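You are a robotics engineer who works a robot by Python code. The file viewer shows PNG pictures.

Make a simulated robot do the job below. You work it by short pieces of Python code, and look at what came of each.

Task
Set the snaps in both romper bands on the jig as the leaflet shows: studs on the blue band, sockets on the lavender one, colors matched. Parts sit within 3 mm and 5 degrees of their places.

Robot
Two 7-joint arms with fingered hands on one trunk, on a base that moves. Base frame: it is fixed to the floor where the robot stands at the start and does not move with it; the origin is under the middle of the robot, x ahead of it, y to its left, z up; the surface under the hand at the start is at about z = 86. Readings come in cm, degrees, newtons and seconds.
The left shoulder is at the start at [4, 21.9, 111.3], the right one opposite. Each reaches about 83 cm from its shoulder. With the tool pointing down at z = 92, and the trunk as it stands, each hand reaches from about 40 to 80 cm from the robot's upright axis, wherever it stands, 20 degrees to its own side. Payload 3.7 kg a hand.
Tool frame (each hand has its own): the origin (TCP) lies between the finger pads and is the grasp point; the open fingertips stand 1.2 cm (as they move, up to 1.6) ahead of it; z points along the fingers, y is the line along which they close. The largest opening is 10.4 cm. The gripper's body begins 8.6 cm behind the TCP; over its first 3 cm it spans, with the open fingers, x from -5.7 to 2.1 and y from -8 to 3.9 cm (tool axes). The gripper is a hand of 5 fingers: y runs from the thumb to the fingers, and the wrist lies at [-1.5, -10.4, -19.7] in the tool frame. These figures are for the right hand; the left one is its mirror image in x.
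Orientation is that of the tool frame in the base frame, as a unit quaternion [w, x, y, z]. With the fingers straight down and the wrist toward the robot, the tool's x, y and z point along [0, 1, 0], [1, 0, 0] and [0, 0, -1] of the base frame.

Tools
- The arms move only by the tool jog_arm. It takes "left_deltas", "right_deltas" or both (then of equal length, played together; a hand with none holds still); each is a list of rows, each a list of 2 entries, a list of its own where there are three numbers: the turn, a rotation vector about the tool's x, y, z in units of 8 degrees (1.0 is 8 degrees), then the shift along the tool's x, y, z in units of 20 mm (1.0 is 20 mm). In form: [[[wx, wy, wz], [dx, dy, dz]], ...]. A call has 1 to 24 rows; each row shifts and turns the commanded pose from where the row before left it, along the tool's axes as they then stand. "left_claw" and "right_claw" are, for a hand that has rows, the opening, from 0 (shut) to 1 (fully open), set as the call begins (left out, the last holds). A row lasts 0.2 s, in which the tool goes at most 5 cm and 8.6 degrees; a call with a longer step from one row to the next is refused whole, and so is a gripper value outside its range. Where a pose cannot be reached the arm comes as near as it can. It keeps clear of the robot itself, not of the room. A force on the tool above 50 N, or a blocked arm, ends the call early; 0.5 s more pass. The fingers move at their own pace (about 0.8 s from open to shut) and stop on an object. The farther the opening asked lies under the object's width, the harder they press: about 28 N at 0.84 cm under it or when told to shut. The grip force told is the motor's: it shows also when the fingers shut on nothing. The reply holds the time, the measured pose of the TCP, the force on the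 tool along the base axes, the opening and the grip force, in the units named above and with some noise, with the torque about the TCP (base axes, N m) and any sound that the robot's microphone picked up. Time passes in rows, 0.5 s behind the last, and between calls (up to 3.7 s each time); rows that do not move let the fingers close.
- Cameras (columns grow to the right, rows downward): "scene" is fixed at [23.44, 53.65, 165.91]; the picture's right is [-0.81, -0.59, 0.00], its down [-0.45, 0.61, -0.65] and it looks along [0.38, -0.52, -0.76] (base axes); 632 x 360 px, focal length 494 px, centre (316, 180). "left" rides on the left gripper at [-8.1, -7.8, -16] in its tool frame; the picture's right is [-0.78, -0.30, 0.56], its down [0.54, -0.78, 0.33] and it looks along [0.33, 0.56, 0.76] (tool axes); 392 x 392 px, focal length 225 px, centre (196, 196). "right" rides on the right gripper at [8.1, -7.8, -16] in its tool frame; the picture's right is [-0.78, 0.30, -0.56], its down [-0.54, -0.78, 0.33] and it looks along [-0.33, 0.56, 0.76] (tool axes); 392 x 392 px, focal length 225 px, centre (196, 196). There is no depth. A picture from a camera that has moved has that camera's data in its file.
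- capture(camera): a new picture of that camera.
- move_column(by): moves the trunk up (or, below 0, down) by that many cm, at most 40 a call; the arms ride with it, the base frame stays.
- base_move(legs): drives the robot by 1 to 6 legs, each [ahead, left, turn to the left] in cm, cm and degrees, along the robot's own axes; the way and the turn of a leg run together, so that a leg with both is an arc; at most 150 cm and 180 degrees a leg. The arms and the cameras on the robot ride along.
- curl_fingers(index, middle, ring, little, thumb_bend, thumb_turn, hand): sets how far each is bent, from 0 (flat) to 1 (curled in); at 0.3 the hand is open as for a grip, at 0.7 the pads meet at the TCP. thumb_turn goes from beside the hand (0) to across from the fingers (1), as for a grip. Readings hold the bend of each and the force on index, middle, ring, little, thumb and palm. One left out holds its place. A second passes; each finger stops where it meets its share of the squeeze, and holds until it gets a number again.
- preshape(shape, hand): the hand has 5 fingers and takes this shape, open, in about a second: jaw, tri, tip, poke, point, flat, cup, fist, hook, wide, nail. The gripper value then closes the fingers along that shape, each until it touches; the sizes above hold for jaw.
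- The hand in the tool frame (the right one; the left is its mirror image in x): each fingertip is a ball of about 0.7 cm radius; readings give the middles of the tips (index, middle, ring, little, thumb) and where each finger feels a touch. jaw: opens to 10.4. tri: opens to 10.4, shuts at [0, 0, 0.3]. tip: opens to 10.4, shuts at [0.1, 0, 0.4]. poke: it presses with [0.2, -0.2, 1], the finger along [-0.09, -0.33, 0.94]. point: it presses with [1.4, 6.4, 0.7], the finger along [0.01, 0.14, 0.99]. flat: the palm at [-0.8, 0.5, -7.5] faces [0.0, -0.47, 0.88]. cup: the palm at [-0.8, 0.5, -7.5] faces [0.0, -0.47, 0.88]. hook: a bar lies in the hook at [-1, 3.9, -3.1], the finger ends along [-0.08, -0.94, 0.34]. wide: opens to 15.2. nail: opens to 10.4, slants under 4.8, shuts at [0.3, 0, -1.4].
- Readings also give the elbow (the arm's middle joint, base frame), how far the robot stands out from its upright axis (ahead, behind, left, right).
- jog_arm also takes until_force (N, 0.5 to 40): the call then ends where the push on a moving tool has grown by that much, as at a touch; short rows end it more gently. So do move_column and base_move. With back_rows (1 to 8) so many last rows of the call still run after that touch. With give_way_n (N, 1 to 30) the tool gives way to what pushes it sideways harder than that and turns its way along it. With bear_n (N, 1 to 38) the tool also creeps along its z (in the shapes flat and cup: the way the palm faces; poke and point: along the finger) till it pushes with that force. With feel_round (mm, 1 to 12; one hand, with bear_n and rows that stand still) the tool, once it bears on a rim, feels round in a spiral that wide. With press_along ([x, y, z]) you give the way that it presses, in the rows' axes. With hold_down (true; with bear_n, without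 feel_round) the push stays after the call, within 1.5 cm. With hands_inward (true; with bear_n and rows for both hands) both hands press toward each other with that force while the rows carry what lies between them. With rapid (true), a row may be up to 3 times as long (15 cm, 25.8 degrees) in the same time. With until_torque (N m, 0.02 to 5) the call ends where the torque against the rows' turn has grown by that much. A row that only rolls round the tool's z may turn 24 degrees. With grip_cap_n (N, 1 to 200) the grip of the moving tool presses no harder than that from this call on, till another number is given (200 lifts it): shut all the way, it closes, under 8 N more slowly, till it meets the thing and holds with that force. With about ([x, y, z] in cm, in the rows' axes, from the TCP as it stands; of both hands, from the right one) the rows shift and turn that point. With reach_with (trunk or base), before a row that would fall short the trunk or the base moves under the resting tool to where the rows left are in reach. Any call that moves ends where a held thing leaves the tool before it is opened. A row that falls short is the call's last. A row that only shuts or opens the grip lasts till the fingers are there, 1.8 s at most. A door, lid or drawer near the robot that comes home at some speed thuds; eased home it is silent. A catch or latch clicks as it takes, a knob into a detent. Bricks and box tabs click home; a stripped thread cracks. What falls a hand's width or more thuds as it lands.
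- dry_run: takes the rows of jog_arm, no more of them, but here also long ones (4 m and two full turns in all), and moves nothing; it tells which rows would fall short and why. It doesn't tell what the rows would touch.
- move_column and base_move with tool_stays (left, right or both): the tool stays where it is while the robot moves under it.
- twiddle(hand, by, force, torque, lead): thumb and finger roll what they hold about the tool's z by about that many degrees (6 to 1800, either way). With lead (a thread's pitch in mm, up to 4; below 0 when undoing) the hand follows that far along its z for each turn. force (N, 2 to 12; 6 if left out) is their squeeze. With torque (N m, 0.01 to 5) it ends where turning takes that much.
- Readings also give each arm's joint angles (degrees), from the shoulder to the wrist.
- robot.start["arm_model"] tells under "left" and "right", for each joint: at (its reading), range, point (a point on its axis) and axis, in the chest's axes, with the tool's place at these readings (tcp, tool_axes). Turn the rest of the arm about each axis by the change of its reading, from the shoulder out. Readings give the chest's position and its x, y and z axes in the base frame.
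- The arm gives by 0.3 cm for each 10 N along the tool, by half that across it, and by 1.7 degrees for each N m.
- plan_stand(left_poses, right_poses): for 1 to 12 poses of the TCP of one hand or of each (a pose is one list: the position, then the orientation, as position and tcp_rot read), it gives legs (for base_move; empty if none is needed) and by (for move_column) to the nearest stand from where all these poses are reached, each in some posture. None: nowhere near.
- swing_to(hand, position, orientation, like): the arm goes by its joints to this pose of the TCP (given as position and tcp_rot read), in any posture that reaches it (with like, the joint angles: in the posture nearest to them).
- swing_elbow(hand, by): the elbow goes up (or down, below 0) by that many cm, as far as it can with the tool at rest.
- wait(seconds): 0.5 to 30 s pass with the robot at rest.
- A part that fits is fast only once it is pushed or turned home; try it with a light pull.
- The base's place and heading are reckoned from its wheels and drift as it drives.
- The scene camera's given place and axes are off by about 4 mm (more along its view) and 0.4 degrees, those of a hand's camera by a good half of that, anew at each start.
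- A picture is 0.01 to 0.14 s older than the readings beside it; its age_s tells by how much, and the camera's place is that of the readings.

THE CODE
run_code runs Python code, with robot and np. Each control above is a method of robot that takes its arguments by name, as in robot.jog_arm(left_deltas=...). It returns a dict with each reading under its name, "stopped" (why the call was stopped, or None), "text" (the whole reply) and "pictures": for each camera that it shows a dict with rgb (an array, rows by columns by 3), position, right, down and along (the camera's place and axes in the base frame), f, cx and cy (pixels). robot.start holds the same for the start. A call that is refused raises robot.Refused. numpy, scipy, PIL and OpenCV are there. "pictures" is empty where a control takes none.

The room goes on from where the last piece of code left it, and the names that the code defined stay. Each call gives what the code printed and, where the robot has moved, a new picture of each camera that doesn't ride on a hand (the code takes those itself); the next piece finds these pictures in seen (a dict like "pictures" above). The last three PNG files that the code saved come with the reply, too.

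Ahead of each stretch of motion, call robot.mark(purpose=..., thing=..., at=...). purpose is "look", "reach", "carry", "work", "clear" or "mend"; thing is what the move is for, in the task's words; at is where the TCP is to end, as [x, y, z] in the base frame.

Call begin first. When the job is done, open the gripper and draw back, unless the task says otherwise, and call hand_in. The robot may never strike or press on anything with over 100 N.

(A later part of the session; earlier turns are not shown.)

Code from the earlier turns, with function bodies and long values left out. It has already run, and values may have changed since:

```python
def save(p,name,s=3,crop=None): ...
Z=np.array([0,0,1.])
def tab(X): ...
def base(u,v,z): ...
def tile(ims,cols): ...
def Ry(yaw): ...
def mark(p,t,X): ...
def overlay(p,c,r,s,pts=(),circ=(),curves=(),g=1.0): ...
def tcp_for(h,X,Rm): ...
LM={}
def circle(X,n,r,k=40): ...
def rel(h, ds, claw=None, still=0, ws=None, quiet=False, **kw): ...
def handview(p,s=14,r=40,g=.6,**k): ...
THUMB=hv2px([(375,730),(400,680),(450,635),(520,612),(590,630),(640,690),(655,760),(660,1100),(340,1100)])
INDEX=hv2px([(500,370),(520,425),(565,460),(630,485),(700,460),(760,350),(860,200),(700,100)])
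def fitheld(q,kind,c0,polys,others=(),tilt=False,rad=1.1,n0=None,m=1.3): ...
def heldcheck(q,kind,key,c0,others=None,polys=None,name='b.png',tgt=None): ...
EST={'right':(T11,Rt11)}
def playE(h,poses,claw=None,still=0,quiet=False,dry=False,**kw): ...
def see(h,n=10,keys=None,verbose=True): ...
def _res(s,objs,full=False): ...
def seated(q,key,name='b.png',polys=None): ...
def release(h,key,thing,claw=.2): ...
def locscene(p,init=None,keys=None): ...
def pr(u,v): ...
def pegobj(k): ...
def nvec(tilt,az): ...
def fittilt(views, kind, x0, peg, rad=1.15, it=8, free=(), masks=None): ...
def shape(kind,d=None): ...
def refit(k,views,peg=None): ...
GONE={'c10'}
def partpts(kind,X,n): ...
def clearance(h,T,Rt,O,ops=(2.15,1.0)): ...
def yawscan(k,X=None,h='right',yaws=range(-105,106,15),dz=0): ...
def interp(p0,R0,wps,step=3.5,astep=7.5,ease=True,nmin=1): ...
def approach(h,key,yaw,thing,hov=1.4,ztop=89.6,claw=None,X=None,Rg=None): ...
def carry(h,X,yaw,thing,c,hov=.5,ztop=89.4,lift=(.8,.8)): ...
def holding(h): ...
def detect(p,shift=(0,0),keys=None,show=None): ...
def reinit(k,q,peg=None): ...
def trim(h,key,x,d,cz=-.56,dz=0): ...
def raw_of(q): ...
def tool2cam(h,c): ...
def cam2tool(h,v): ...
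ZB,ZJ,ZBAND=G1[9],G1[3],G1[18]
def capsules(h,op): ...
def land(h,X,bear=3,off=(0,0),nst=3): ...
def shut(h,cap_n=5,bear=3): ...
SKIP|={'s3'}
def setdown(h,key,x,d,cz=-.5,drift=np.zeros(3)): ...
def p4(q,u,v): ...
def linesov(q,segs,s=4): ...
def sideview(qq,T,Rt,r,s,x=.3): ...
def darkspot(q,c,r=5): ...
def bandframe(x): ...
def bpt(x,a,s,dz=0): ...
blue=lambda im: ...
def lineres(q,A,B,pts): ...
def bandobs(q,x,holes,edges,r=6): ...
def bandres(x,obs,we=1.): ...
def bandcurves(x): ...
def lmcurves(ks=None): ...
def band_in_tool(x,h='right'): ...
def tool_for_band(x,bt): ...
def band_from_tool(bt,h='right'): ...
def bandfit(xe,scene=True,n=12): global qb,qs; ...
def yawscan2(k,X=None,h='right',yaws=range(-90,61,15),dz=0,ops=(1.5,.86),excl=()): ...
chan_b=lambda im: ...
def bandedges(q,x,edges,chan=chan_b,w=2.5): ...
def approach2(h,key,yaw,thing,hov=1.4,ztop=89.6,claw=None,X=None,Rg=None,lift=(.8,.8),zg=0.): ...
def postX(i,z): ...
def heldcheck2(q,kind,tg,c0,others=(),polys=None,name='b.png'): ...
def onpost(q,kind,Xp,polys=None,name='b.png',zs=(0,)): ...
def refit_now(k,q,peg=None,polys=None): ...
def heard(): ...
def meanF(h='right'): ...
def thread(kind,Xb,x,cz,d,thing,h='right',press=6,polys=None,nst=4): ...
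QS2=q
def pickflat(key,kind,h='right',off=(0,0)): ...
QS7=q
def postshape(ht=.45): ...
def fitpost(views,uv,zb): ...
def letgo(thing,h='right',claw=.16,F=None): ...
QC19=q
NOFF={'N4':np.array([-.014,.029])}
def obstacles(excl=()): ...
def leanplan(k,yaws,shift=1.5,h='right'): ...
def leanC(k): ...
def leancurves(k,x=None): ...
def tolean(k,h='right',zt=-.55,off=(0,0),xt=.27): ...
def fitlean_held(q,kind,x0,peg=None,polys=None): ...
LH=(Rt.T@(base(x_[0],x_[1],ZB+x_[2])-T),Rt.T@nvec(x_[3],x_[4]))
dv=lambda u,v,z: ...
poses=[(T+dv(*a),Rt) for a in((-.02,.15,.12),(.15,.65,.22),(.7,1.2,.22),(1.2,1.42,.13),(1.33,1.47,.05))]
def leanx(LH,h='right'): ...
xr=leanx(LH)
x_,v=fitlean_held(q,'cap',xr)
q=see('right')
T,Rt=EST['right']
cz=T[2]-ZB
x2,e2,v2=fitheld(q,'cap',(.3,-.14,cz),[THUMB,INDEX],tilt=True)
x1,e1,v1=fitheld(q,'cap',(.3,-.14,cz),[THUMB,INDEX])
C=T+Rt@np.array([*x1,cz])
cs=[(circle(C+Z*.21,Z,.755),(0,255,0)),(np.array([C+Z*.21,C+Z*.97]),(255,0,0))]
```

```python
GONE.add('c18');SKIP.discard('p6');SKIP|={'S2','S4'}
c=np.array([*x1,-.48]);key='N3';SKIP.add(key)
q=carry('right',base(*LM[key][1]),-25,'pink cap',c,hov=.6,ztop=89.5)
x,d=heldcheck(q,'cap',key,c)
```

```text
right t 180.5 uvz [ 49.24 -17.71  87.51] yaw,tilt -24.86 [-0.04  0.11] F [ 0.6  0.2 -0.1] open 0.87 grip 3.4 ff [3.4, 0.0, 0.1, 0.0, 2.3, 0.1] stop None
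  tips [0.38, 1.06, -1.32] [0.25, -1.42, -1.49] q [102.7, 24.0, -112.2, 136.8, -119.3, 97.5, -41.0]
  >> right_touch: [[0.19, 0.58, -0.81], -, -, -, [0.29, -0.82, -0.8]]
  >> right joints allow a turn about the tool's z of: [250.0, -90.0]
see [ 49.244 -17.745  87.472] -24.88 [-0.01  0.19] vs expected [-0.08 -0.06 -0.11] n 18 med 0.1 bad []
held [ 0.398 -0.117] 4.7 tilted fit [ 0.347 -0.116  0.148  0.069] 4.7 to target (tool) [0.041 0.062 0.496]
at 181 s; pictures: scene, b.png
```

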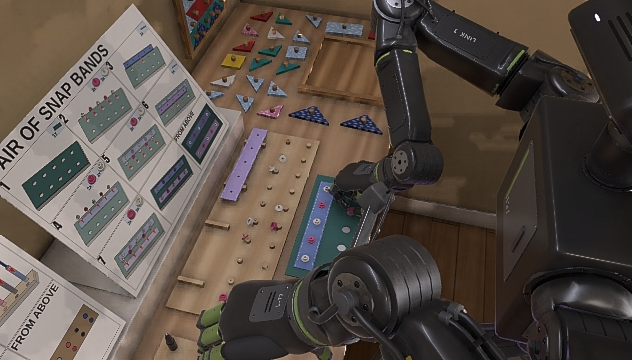

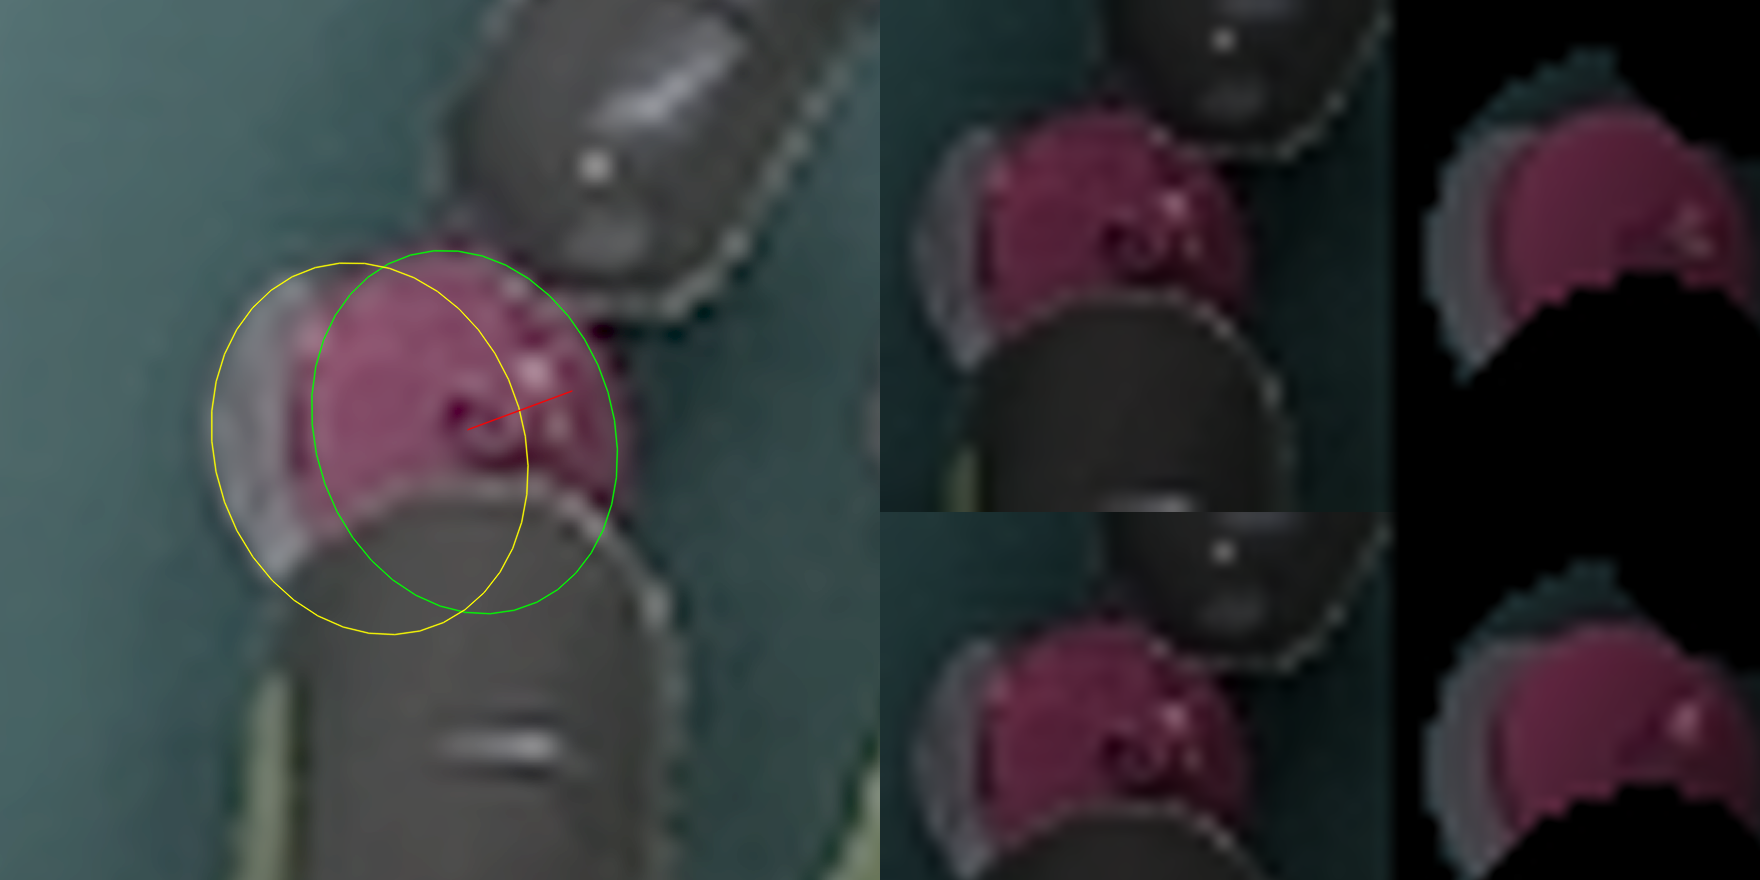

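```python
x,d=setdown('right',key,x,d+[.02,0,.04],cz=-.48,drift=np.array([.07,.04,0]))
```

```text
right t 181.5 uvz [ 49.43 -17.69  87.04] yaw,tilt -24.86 [-0.04  0.11] F [ 0.7 -0.3  2.5] open 0.88 grip 3.3 ff [6.3, 0.0, 0.0, 0.0, 3.2, 0.1] stop None
  tips [0.38, 1.06, -1.32] [0.25, -1.42, -1.49] q [102.1, 23.9, -112.9, 136.4, -120.4, 97.2, -41.0]
  >> right_touch: [[0.31, 0.96, -0.86], -, -, -, [0.3, -0.92, -0.87]]
  >> right joints allow a turn about the tool's z of: [250.0, -90.0]
see [ 49.338 -17.747  86.997] -24.83 [-0.04  0.16] vs expected [ 0.09 -0.   -0.48] n 18 med 0.09 bad []
jig top in tool -0.46052869507151684
held [ 0.396 -0.124] 4.5 tilted fit [ 0.362 -0.132  0.091 -0.061] 4.2 to target (tool) [ 0.007 -0.018  0.021]
at 182 s; pictures: scene, b.png
```

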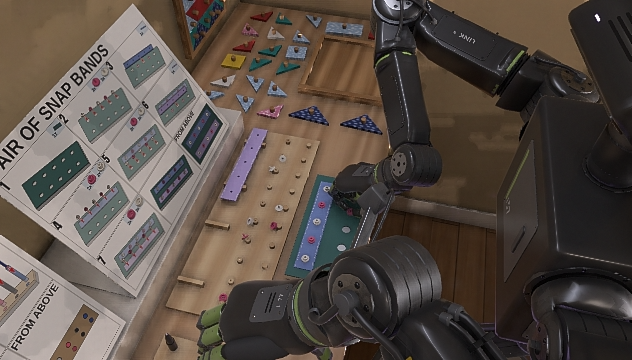

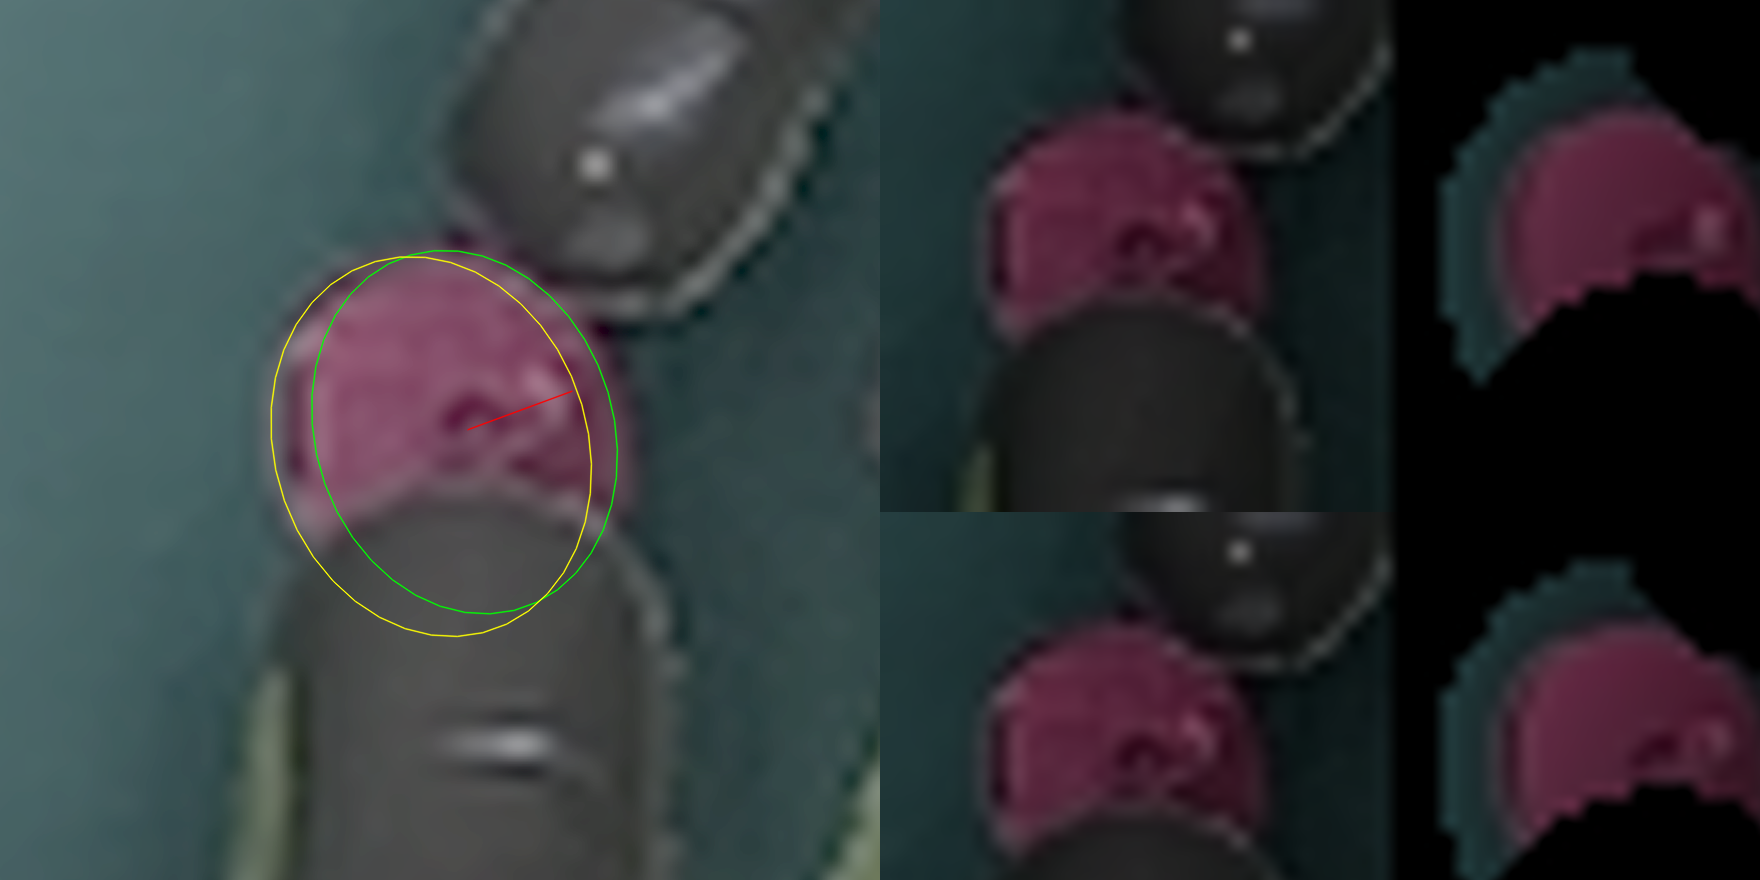

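```python
q=release('right',key,'pink cap',claw=.16)
refit('c17',[QS7,QC19,QS2],peg='p5')
yawscan2('c17',ops=(1.6,.95),yaws=range(-115,-44,5))
```

```text
right t 182.5 uvz [ 49.42 -17.67  86.99] yaw,tilt -24.86 [-0.04  0.11] F [0.2 0.6 1.8] open 1.62 grip 0.1 ff [1.4, 0.0, 0.0, 0.0, 0.0, 0.0] stop None
  tips [0.22, 1.42, -1.42] [0.28, -1.67, -1.51] q [102.0, 23.9, -112.9, 136.4, -120.4, 97.2, -41.0]
  >> right_touch: [[0.54, 1.74, -0.7], -, -, -, -]
  >> right joints allow a turn about the tool's z of: [250.0, -90.0]
see [ 49.324 -17.742  86.941] -24.79 [-0.09  0.15] vs expected [-0.01  0.01 -0.06] n 18 med 0.11 bad []
N3 seated fit uv offset [-0.042  0.005] 4.7
c17 [ 63.54 -15.39] [ 63.53 -15.39] 5.2 3
c17  -115:0.22 -110:0.32 -105:0.20(k16) -100:-0.07(k16) -95:-0.30(k16) -90:-0.42(k16) -85:-0.40(k16) -80:-0.27(k16) -75:-0.15(k16) -70:-0.03(p4) -65:0.07(p4) -60:0.17(p5) -55:0.07(p5) -50:-0.03(p5) -45:-0.13(p5)
at 183 s; pictures: scene, b.png
```

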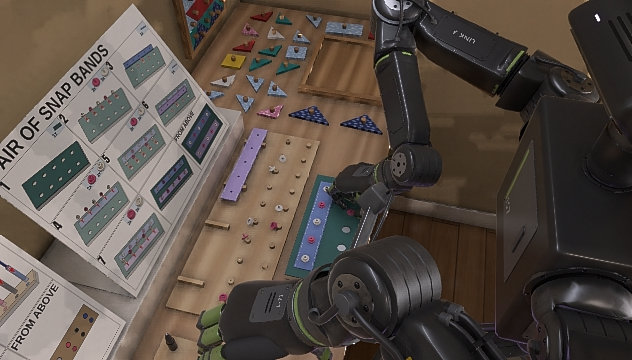

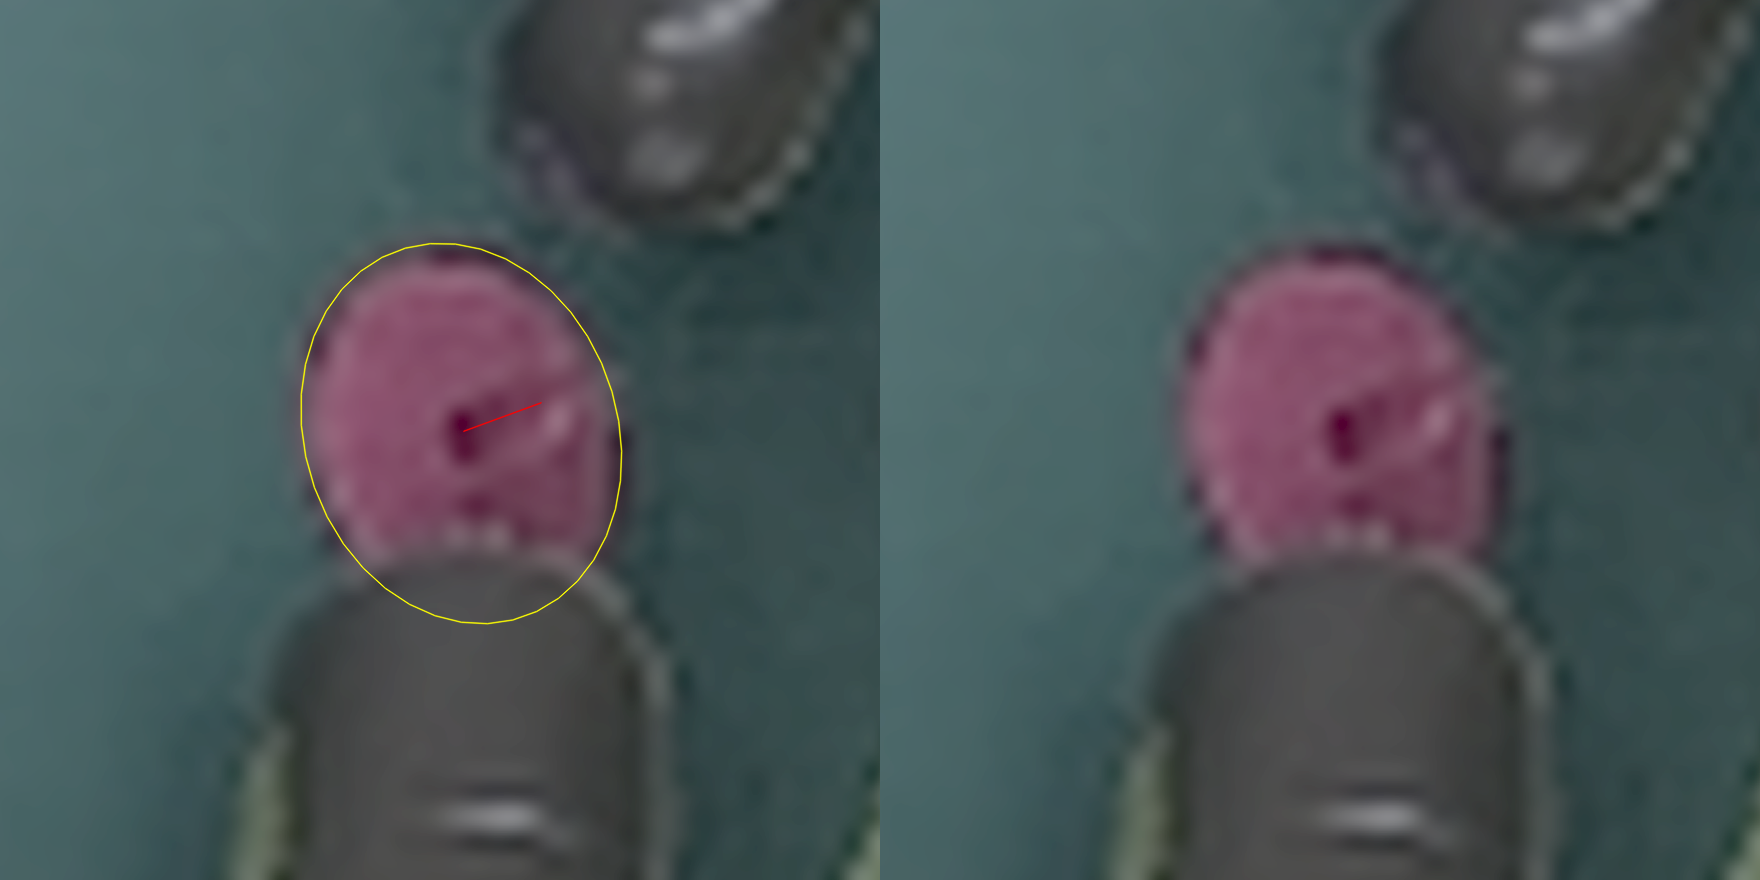

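```python
NOFF['N3']=np.array([-.042,.005])
O=obstacles(('c17',));X=base(*LM['c17'][1])
for y in(-62,-60,-58,-56):
    print(y,[(dx,*[np.round(a,2) if not isinstance(a,str) else a for a in clearance('right',tcp_for('right',X,Ry(y))+Ry(y)[:,0]*dx,Ry(y),O,(1.65,.95))]) for dx in(0,.05,.1)])
q=approach2('right','c17',-59,'white cap',hov=1.5,ztop=89.6,claw=.158)
xx=refit_now('c17',q,'p5')
```

```text
-62 [(0, np.float64(0.15), 'p4'), (0.05, np.float64(0.12), 'p4'), (0.1, np.float64(0.1), 'p4')]
-60 [(0, np.float64(0.17), 'p5'), (0.05, np.float64(0.2), 'p4'), (0.1, np.float64(0.17), 'p4')]
-58 [(0, np.float64(0.13), 'p5'), (0.05, np.float64(0.17), 'p5'), (0.1, np.float64(0.22), 'p5')]
-56 [(0, np.float64(0.09), 'p5'), (0.05, np.float64(0.13), 'p5'), (0.1, np.float64(0.18), 'p5')]
right t 184.8 uvz [ 63.39 -15.74  87.45] yaw,tilt -58.83 [-0.12  0.1 ] F [-0.1  0.6  0.2] open 1.66 grip 0.1 ff [0.0, 0.1, 0.1, 0.0, 0.1, 0.1] stop None
  tips [0.26, 1.54, -1.31] [0.28, -1.67, -1.51] q [100.6, 11.3, -111.6, 93.4, -104.6, 98.2, -40.1]
  >> right joints allow a turn about the tool's z of: [240.0, -100.0]
see [ 63.335 -15.624  87.527] -58.91 [0.01 0.16] vs expected [-0.04  0.02 -0.09] n 7 med 0.1 bad []
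part in tool [ 0.29 -0.1   0.92]
c17 [ 63.53 -15.39] now [ 63.51 -15.41] 5.2
at 185 s; pictures: scene, a.png
```

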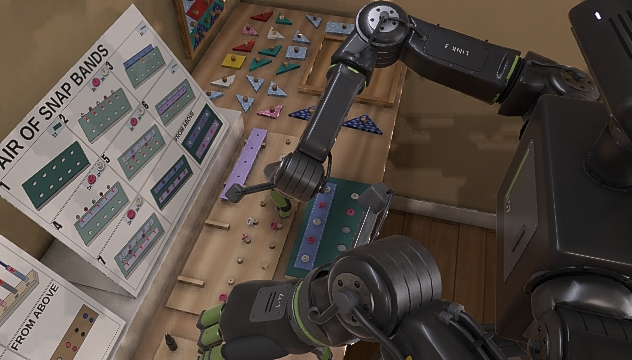

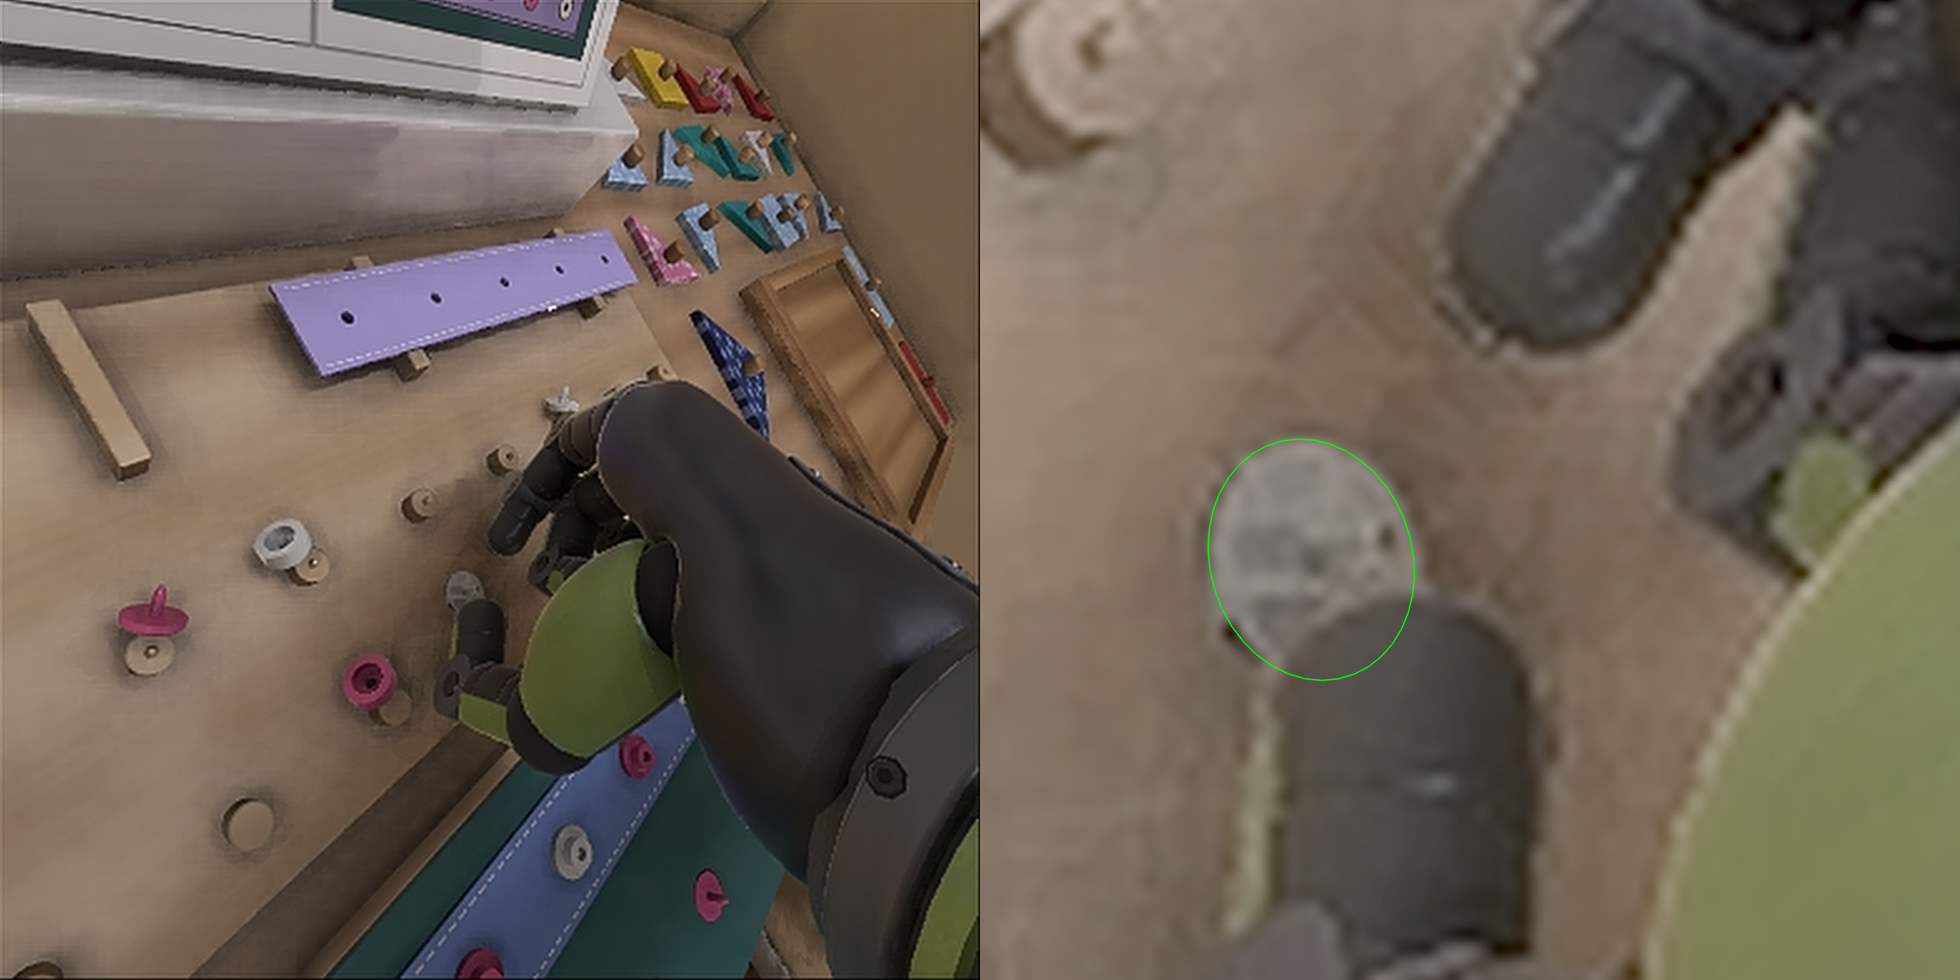

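```python
QC17=q
LM['c17'][1][:2]=(LM['c17'][1][:2]*2+xx)/3
robot_cap=5
c=pickflat('c17','cap',off=(.03,0))
if c is not None:
    GONE.add('c17');c[2]=-.56
    key='N2';SKIP.add(key)
    q=carry('right',base(*LM[key][1]),-40,'white cap',c,hov=.6,ztop=89.6)
    x,d=heldcheck(q,'cap',key,c)
```

```text
right t 186.0 uvz [ 63.49 -15.68  86.13] yaw,tilt -58.88 [0.22 0.13] F [ 0.5 -0.5  2.7] open 1.71 grip 0.0 ff [2.9, 0.1, 0.0, 0.0, 0.0, 0.0] stop None
  tips [0.28, 1.58, -1.34] [0.28, -1.67, -1.51] q [99.0, 10.9, -112.6, 92.8, -105.9, 97.1, -39.4]
  >> right_touch: [[0.58, 1.34, -0.68], -, -, -, -]
  >> right joints allow a turn about the tool's z of: [240.0, -100.0]
see [ 63.414 -15.637  86.049] -58.95 [0.22 0.17] vs expected [ 0.02 -0.   -0.06] n 8 med 0.09 bad []
part in tool [ 0.22 -0.15 -0.56]
right t 187.8 uvz [ 63.5  -15.66  86.13] yaw,tilt -58.88 [0.22 0.13] F [-0.1 -0.4  3.2] open 1.02 grip 5.5 ff [6.7, 0.0, 0.1, 0.0, 4.0, 0.0] stop None
  tips [0.31, 1.19, -1.37] [0.29, -1.37, -1.5] q [99.0, 10.9, -112.6, 92.8, -105.9, 97.1, -39.4]
  >> right_touch: [[0.15, 1.04, -0.83], -, -, -, [0.11, -0.86, -0.83]]
  >> right joints allow a turn about the tool's z of: [240.0, -100.0]
see [ 63.413 -15.611  86.055] -58.95 [0.18 0.16] vs expected [-0.    0.03  0.01] n 8 med 0.1 bad []
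holding True [ 0.149 -0.098] -0.557 5.4
right t 190.2 uvz [ 49.33 -13.25  87.58] yaw,tilt -40.09 [-0.06 -0.25] F [-0.1  0.3  0.4] open 0.96 grip 4.7 ff [3.6, 0.1, 0.0, 0.0, 3.5, 0.0] stop None
  tips [0.31, 1.13, -1.44] [0.29, -1.37, -1.5] q [105.2, 9.2, -112.2, 124.9, -104.6, 99.0, -25.3]
  >> right_touch: [[0.01, 0.64, -0.81], -, -, -, [0.03, -0.83, -0.83]]
  >> right joints allow a turn about the tool's z of: [240.0, -110.0]
see [ 49.374 -13.322  87.515] -40.19 [-0.16 -0.28] vs expected [-0.02 -0.02  0.02] n 18 med 0.13 bad ['S0', 'S1']
held [ 0.165 -0.114] 4.2 tilted fit [ 0.168 -0.124  0.047 -0.023] 4.2 to target (tool) [0.013 0.016 0.616]
at 190 s; pictures: scene, a.png, c.png, b.png
```

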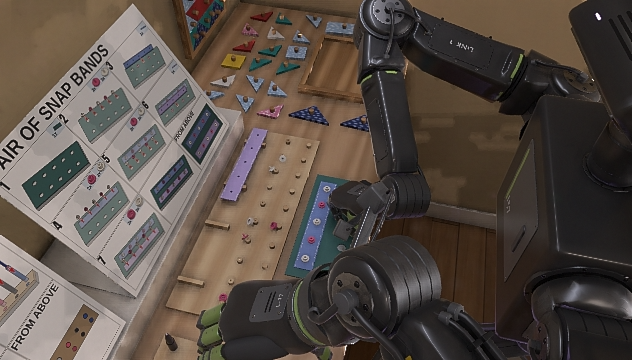

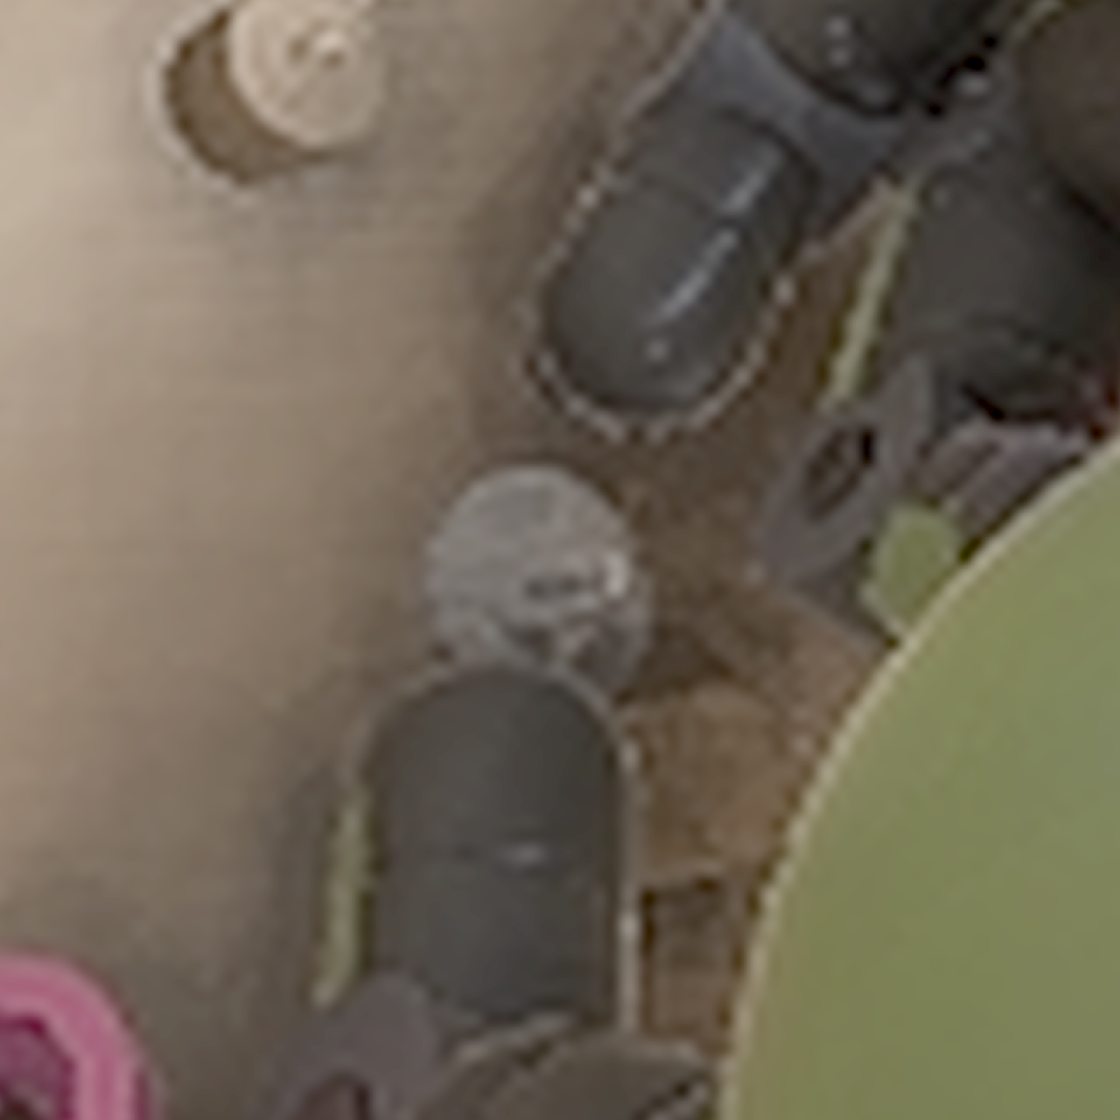

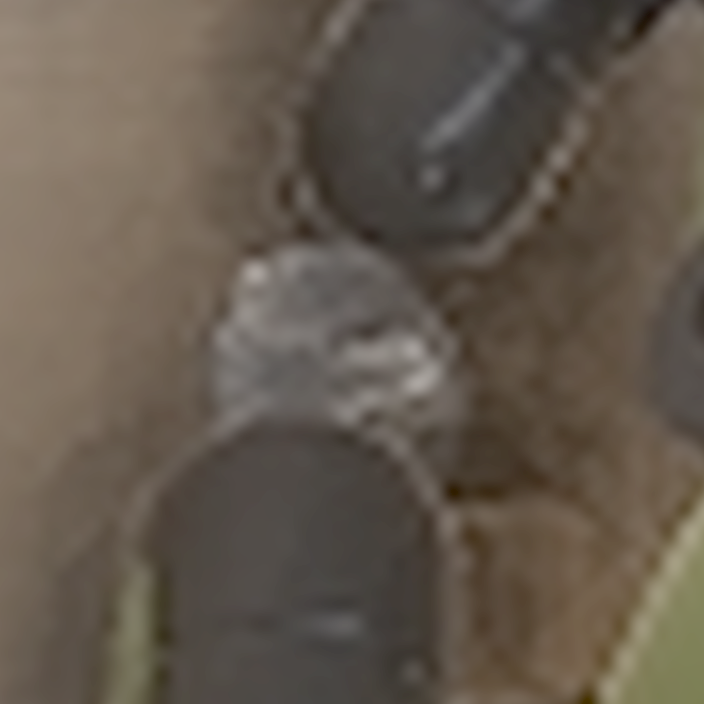

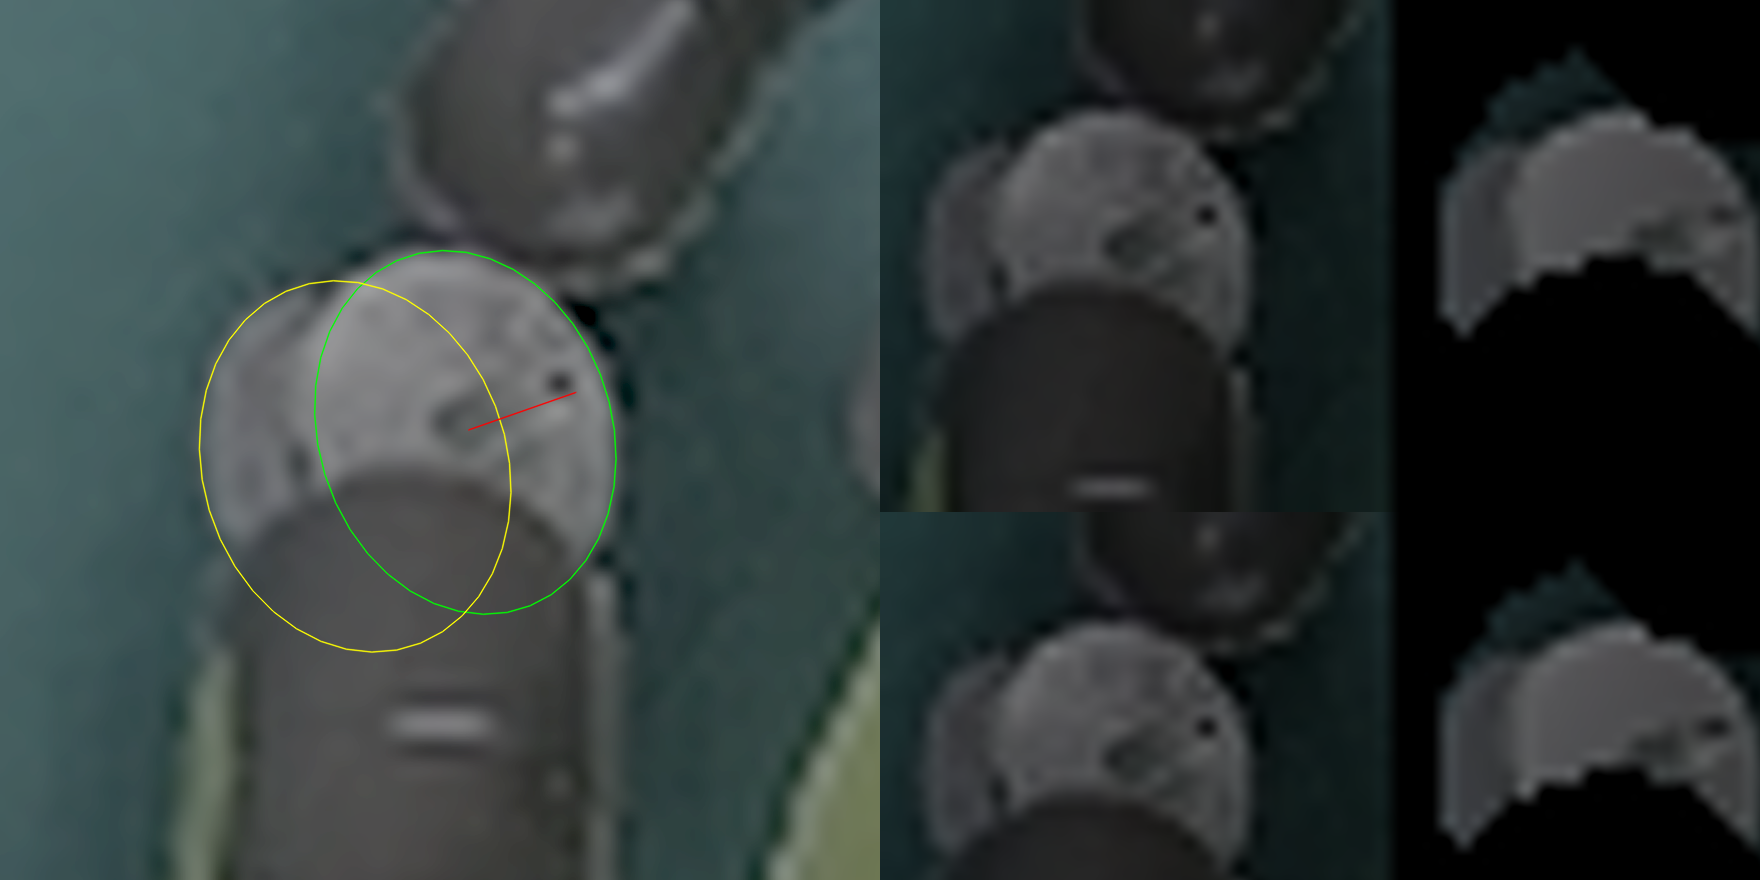

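```python
SKIP|={'S0','S1','S2','S3','S4'};QN2=q
x,d=setdown('right',key,x,d,cz=-.56,drift=np.array([.02,.0,0]))
if np.hypot(d[0],d[1])<.04 and d[2]<.07: q=release('right',key,'white cap',claw=.17)
```

```text
right t 191.2 uvz [ 49.4  -13.41  87.13] yaw,tilt -40.09 [-0.06 -0.25] F [-0.2  0.2  2.5] open 0.99 grip 5.0 ff [5.9, 0.1, 0.1, 0.0, 4.0, 0.1] stop None
  tips [0.31, 1.13, -1.44] [0.29, -1.37, -1.5] q [104.6, 9.0, -112.9, 124.7, -105.4, 98.7, -25.0]
  >> right_touch: [[0.22, 0.92, -0.77], -, -, -, [0.03, -0.88, -0.77]]
  >> right joints allow a turn about the tool's z of: [240.0, -110.0]
see [ 49.407 -13.381  86.98 ] -40.23 [-0.13 -0.33] vs expected [ 0.03 -0.06 -0.53] n 16 med 0.11 bad []
jig top in tool -0.4776621718072107
held [ 0.164 -0.12 ] 4.5 tilted fit [ 0.16  -0.131  0.061  0.01 ] 4.3 to target (tool) [ 0.035 -0.041  0.081]
at 191 s; pictures: scene, b.png
```

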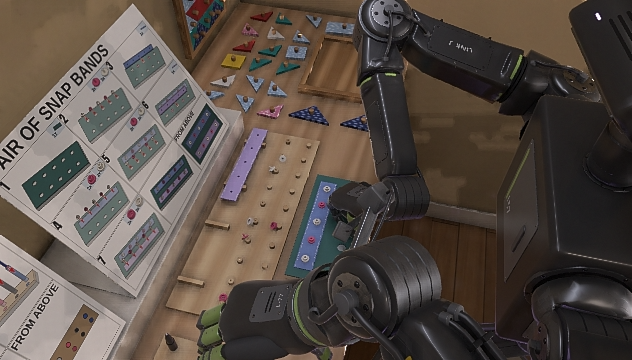

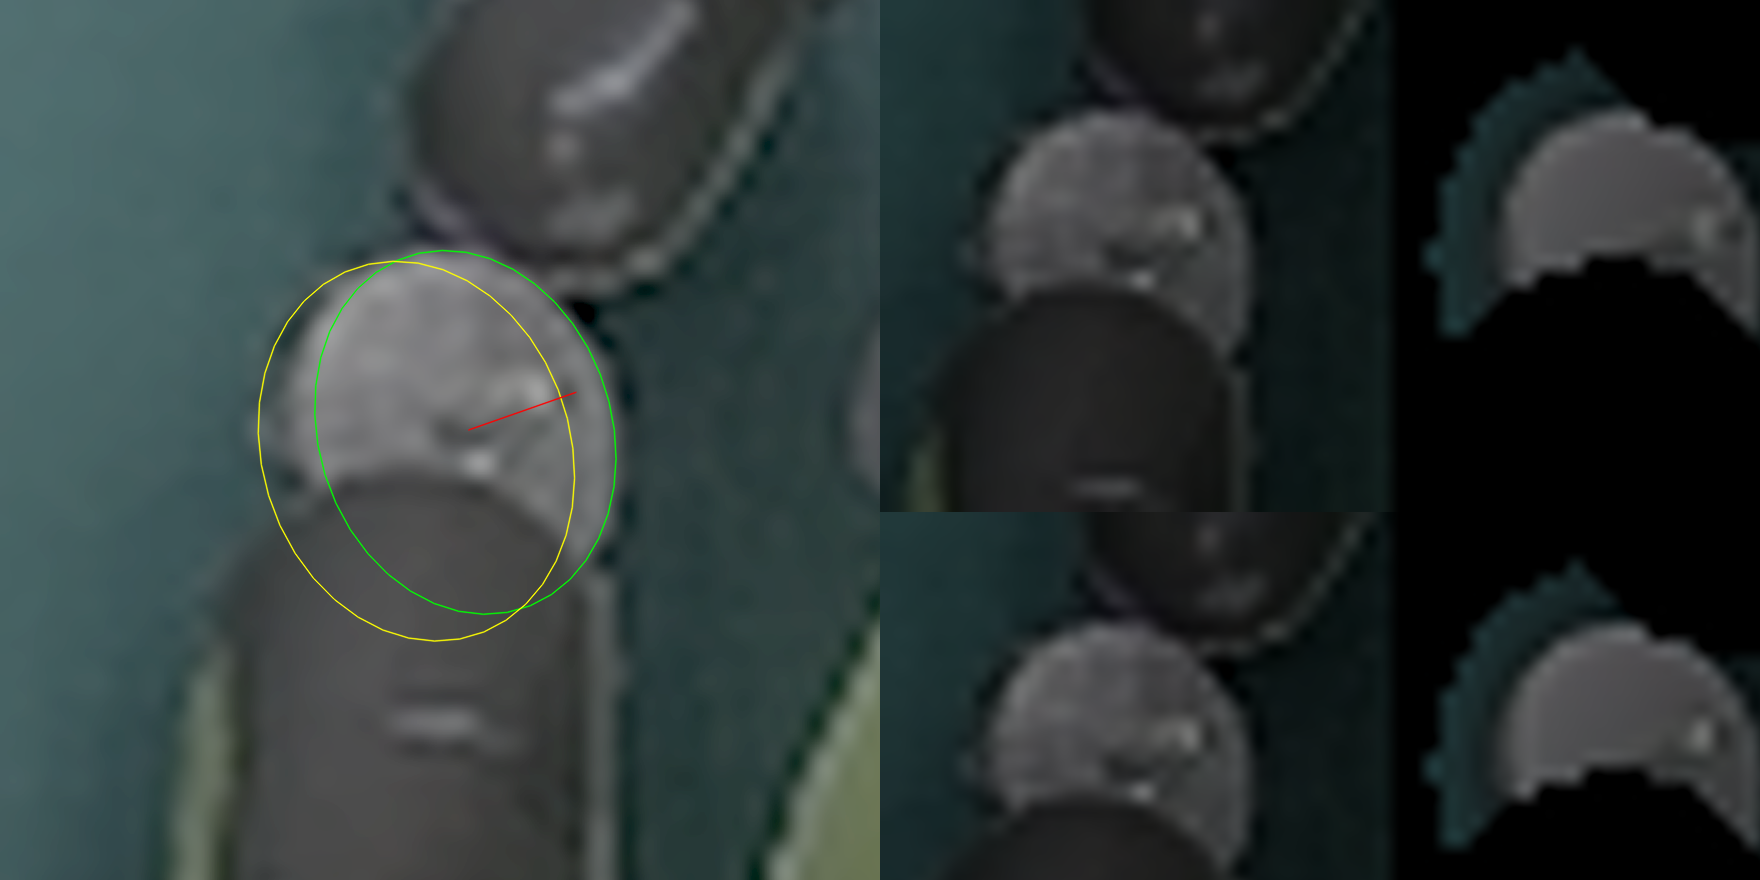

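```python
rel('right',[(.05,-.05,-.04)],still=1)
q=see('right');T,Rt=EST['right'];print('jig top in tool',T[2]-ZJ)
x,d=heldcheck(q,'cap',key,(*x,-.53))
```

```text
right t 191.7 uvz [ 49.4  -13.37  87.13] yaw,tilt -40.09 [-0.03 -0.36] F [-0.2 -0.9  2.8] open 0.99 grip 5.0 ff [6.4, 0.1, 0.0, 0.0, 3.9, 0.0] stop None
  tips [0.31, 1.13, -1.44] [0.29, -1.37, -1.5] q [104.6, 8.9, -112.9, 124.7, -105.4, 98.8, -25.0]
  >> right_touch: [[0.18, 0.9, -0.75], -, -, -, [0.03, -0.84, -0.85]]
  >> right joints allow a turn about the tool's z of: [240.0, -110.0]
see [ 49.406 -13.357  86.962] -40.22 [-0.09 -0.36] vs expected [-0.    0.02 -0.02] n 16 med 0.12 bad []
jig top in tool -0.49571693226769753
held [ 0.145 -0.106] 4.3 tilted fit [ 0.147 -0.11   0.06  -0.002] 4.2 to target (tool) [ 0.035 -0.038  0.033]
at 192 s; pictures: scene, b.png
```

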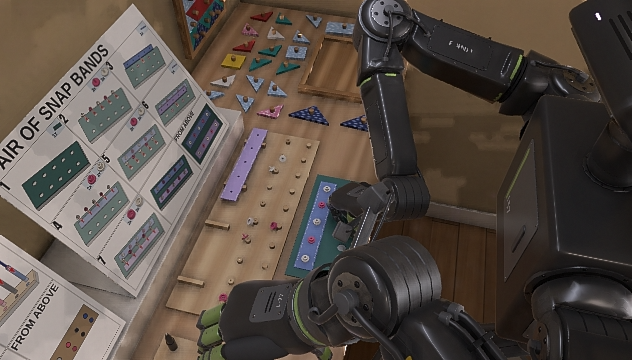

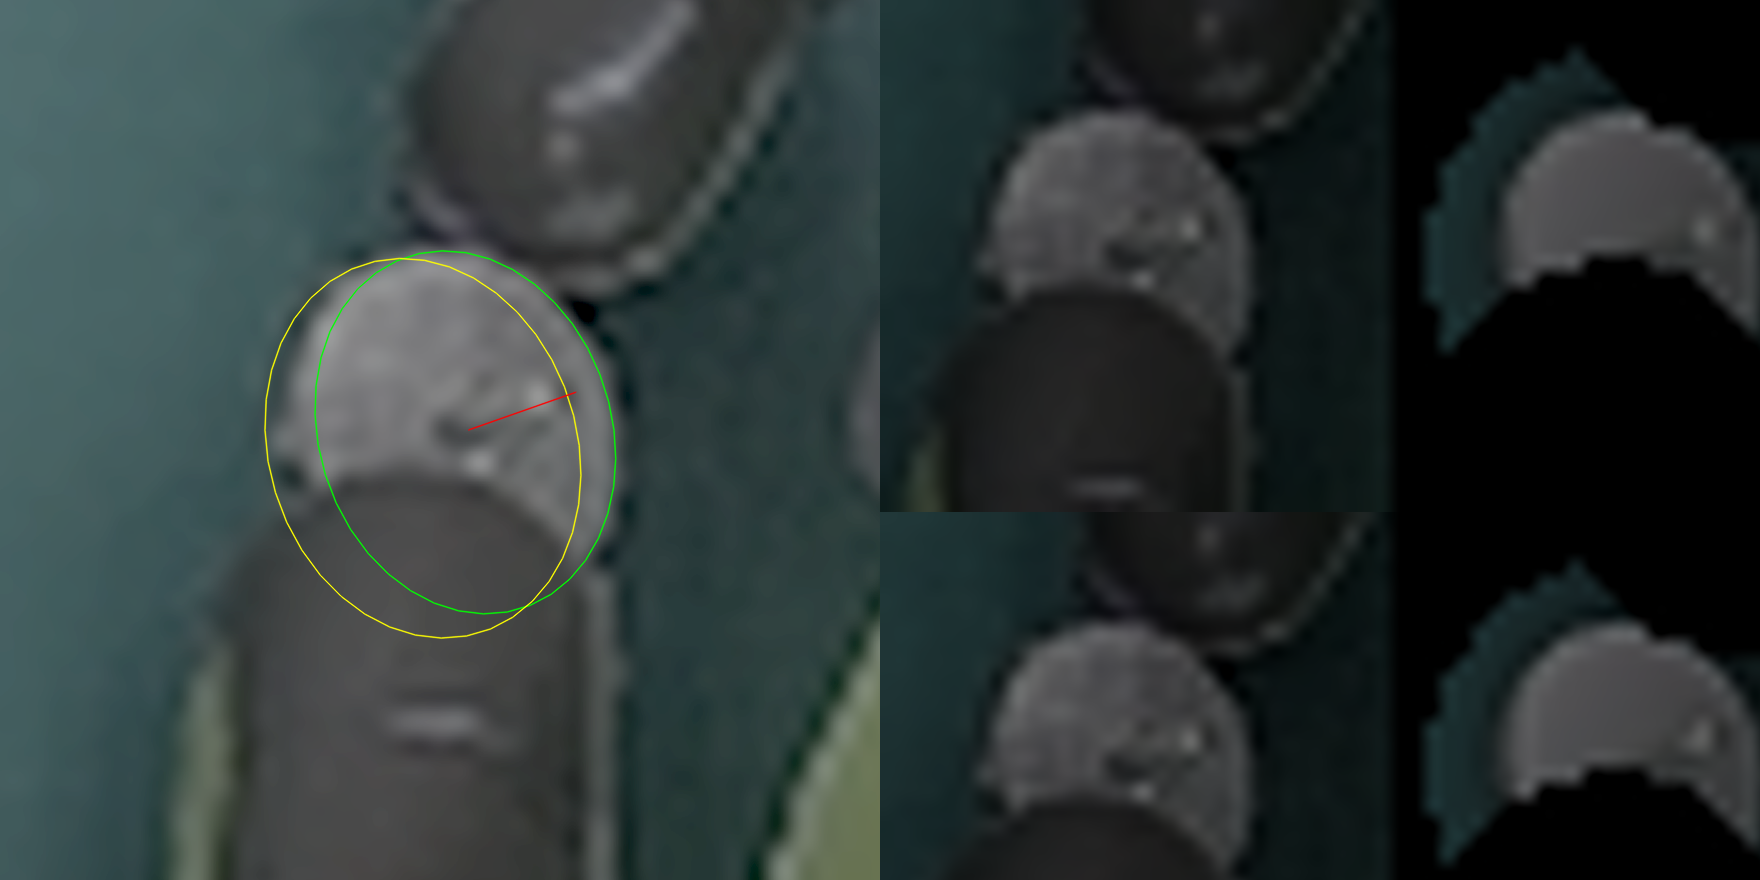

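```python
rel('right',[(0,-.01,-.07)],still=1)
q=see('right');T,Rt=EST['right'];print('jig top in tool',T[2]-ZJ)
x,d=heldcheck(q,'cap',key,(*x,-.53))
if np.hypot(d[0],d[1])<.035: q=release('right',key,'white cap',claw=.17)
```

```text
right t 192.2 uvz [ 49.48 -13.3   87.05] yaw,tilt -40.09 [-0.25 -0.42] F [-0.1  0.5  0.8] open 0.97 grip 4.8 ff [4.2, 0.0, 0.0, 0.0, 3.7, 0.0] stop None
  tips [0.31, 1.13, -1.44] [0.29, -1.37, -1.5] q [104.6, 8.9, -112.8, 124.6, -105.2, 98.8, -25.0]
  >> right_touch: [[-0.01, 0.75, -0.78], -, -, -, [-0.15, -0.9, -0.72]]
  >> right joints allow a turn about the tool's z of: [240.0, -110.0]
see [ 49.366 -13.282  86.996] -40.2 [-0.18 -0.31] vs expected [-0.04  0.08  0.03] n 16 med 0.08 bad []
jig top in tool -0.4615836980947563
held [ 0.134 -0.111] 4.1 tilted fit [ 0.133 -0.112  0.017  0.004] 4.1 to target (tool) [0.015 0.045 0.067]
at 192 s; pictures: scene, b.png
```

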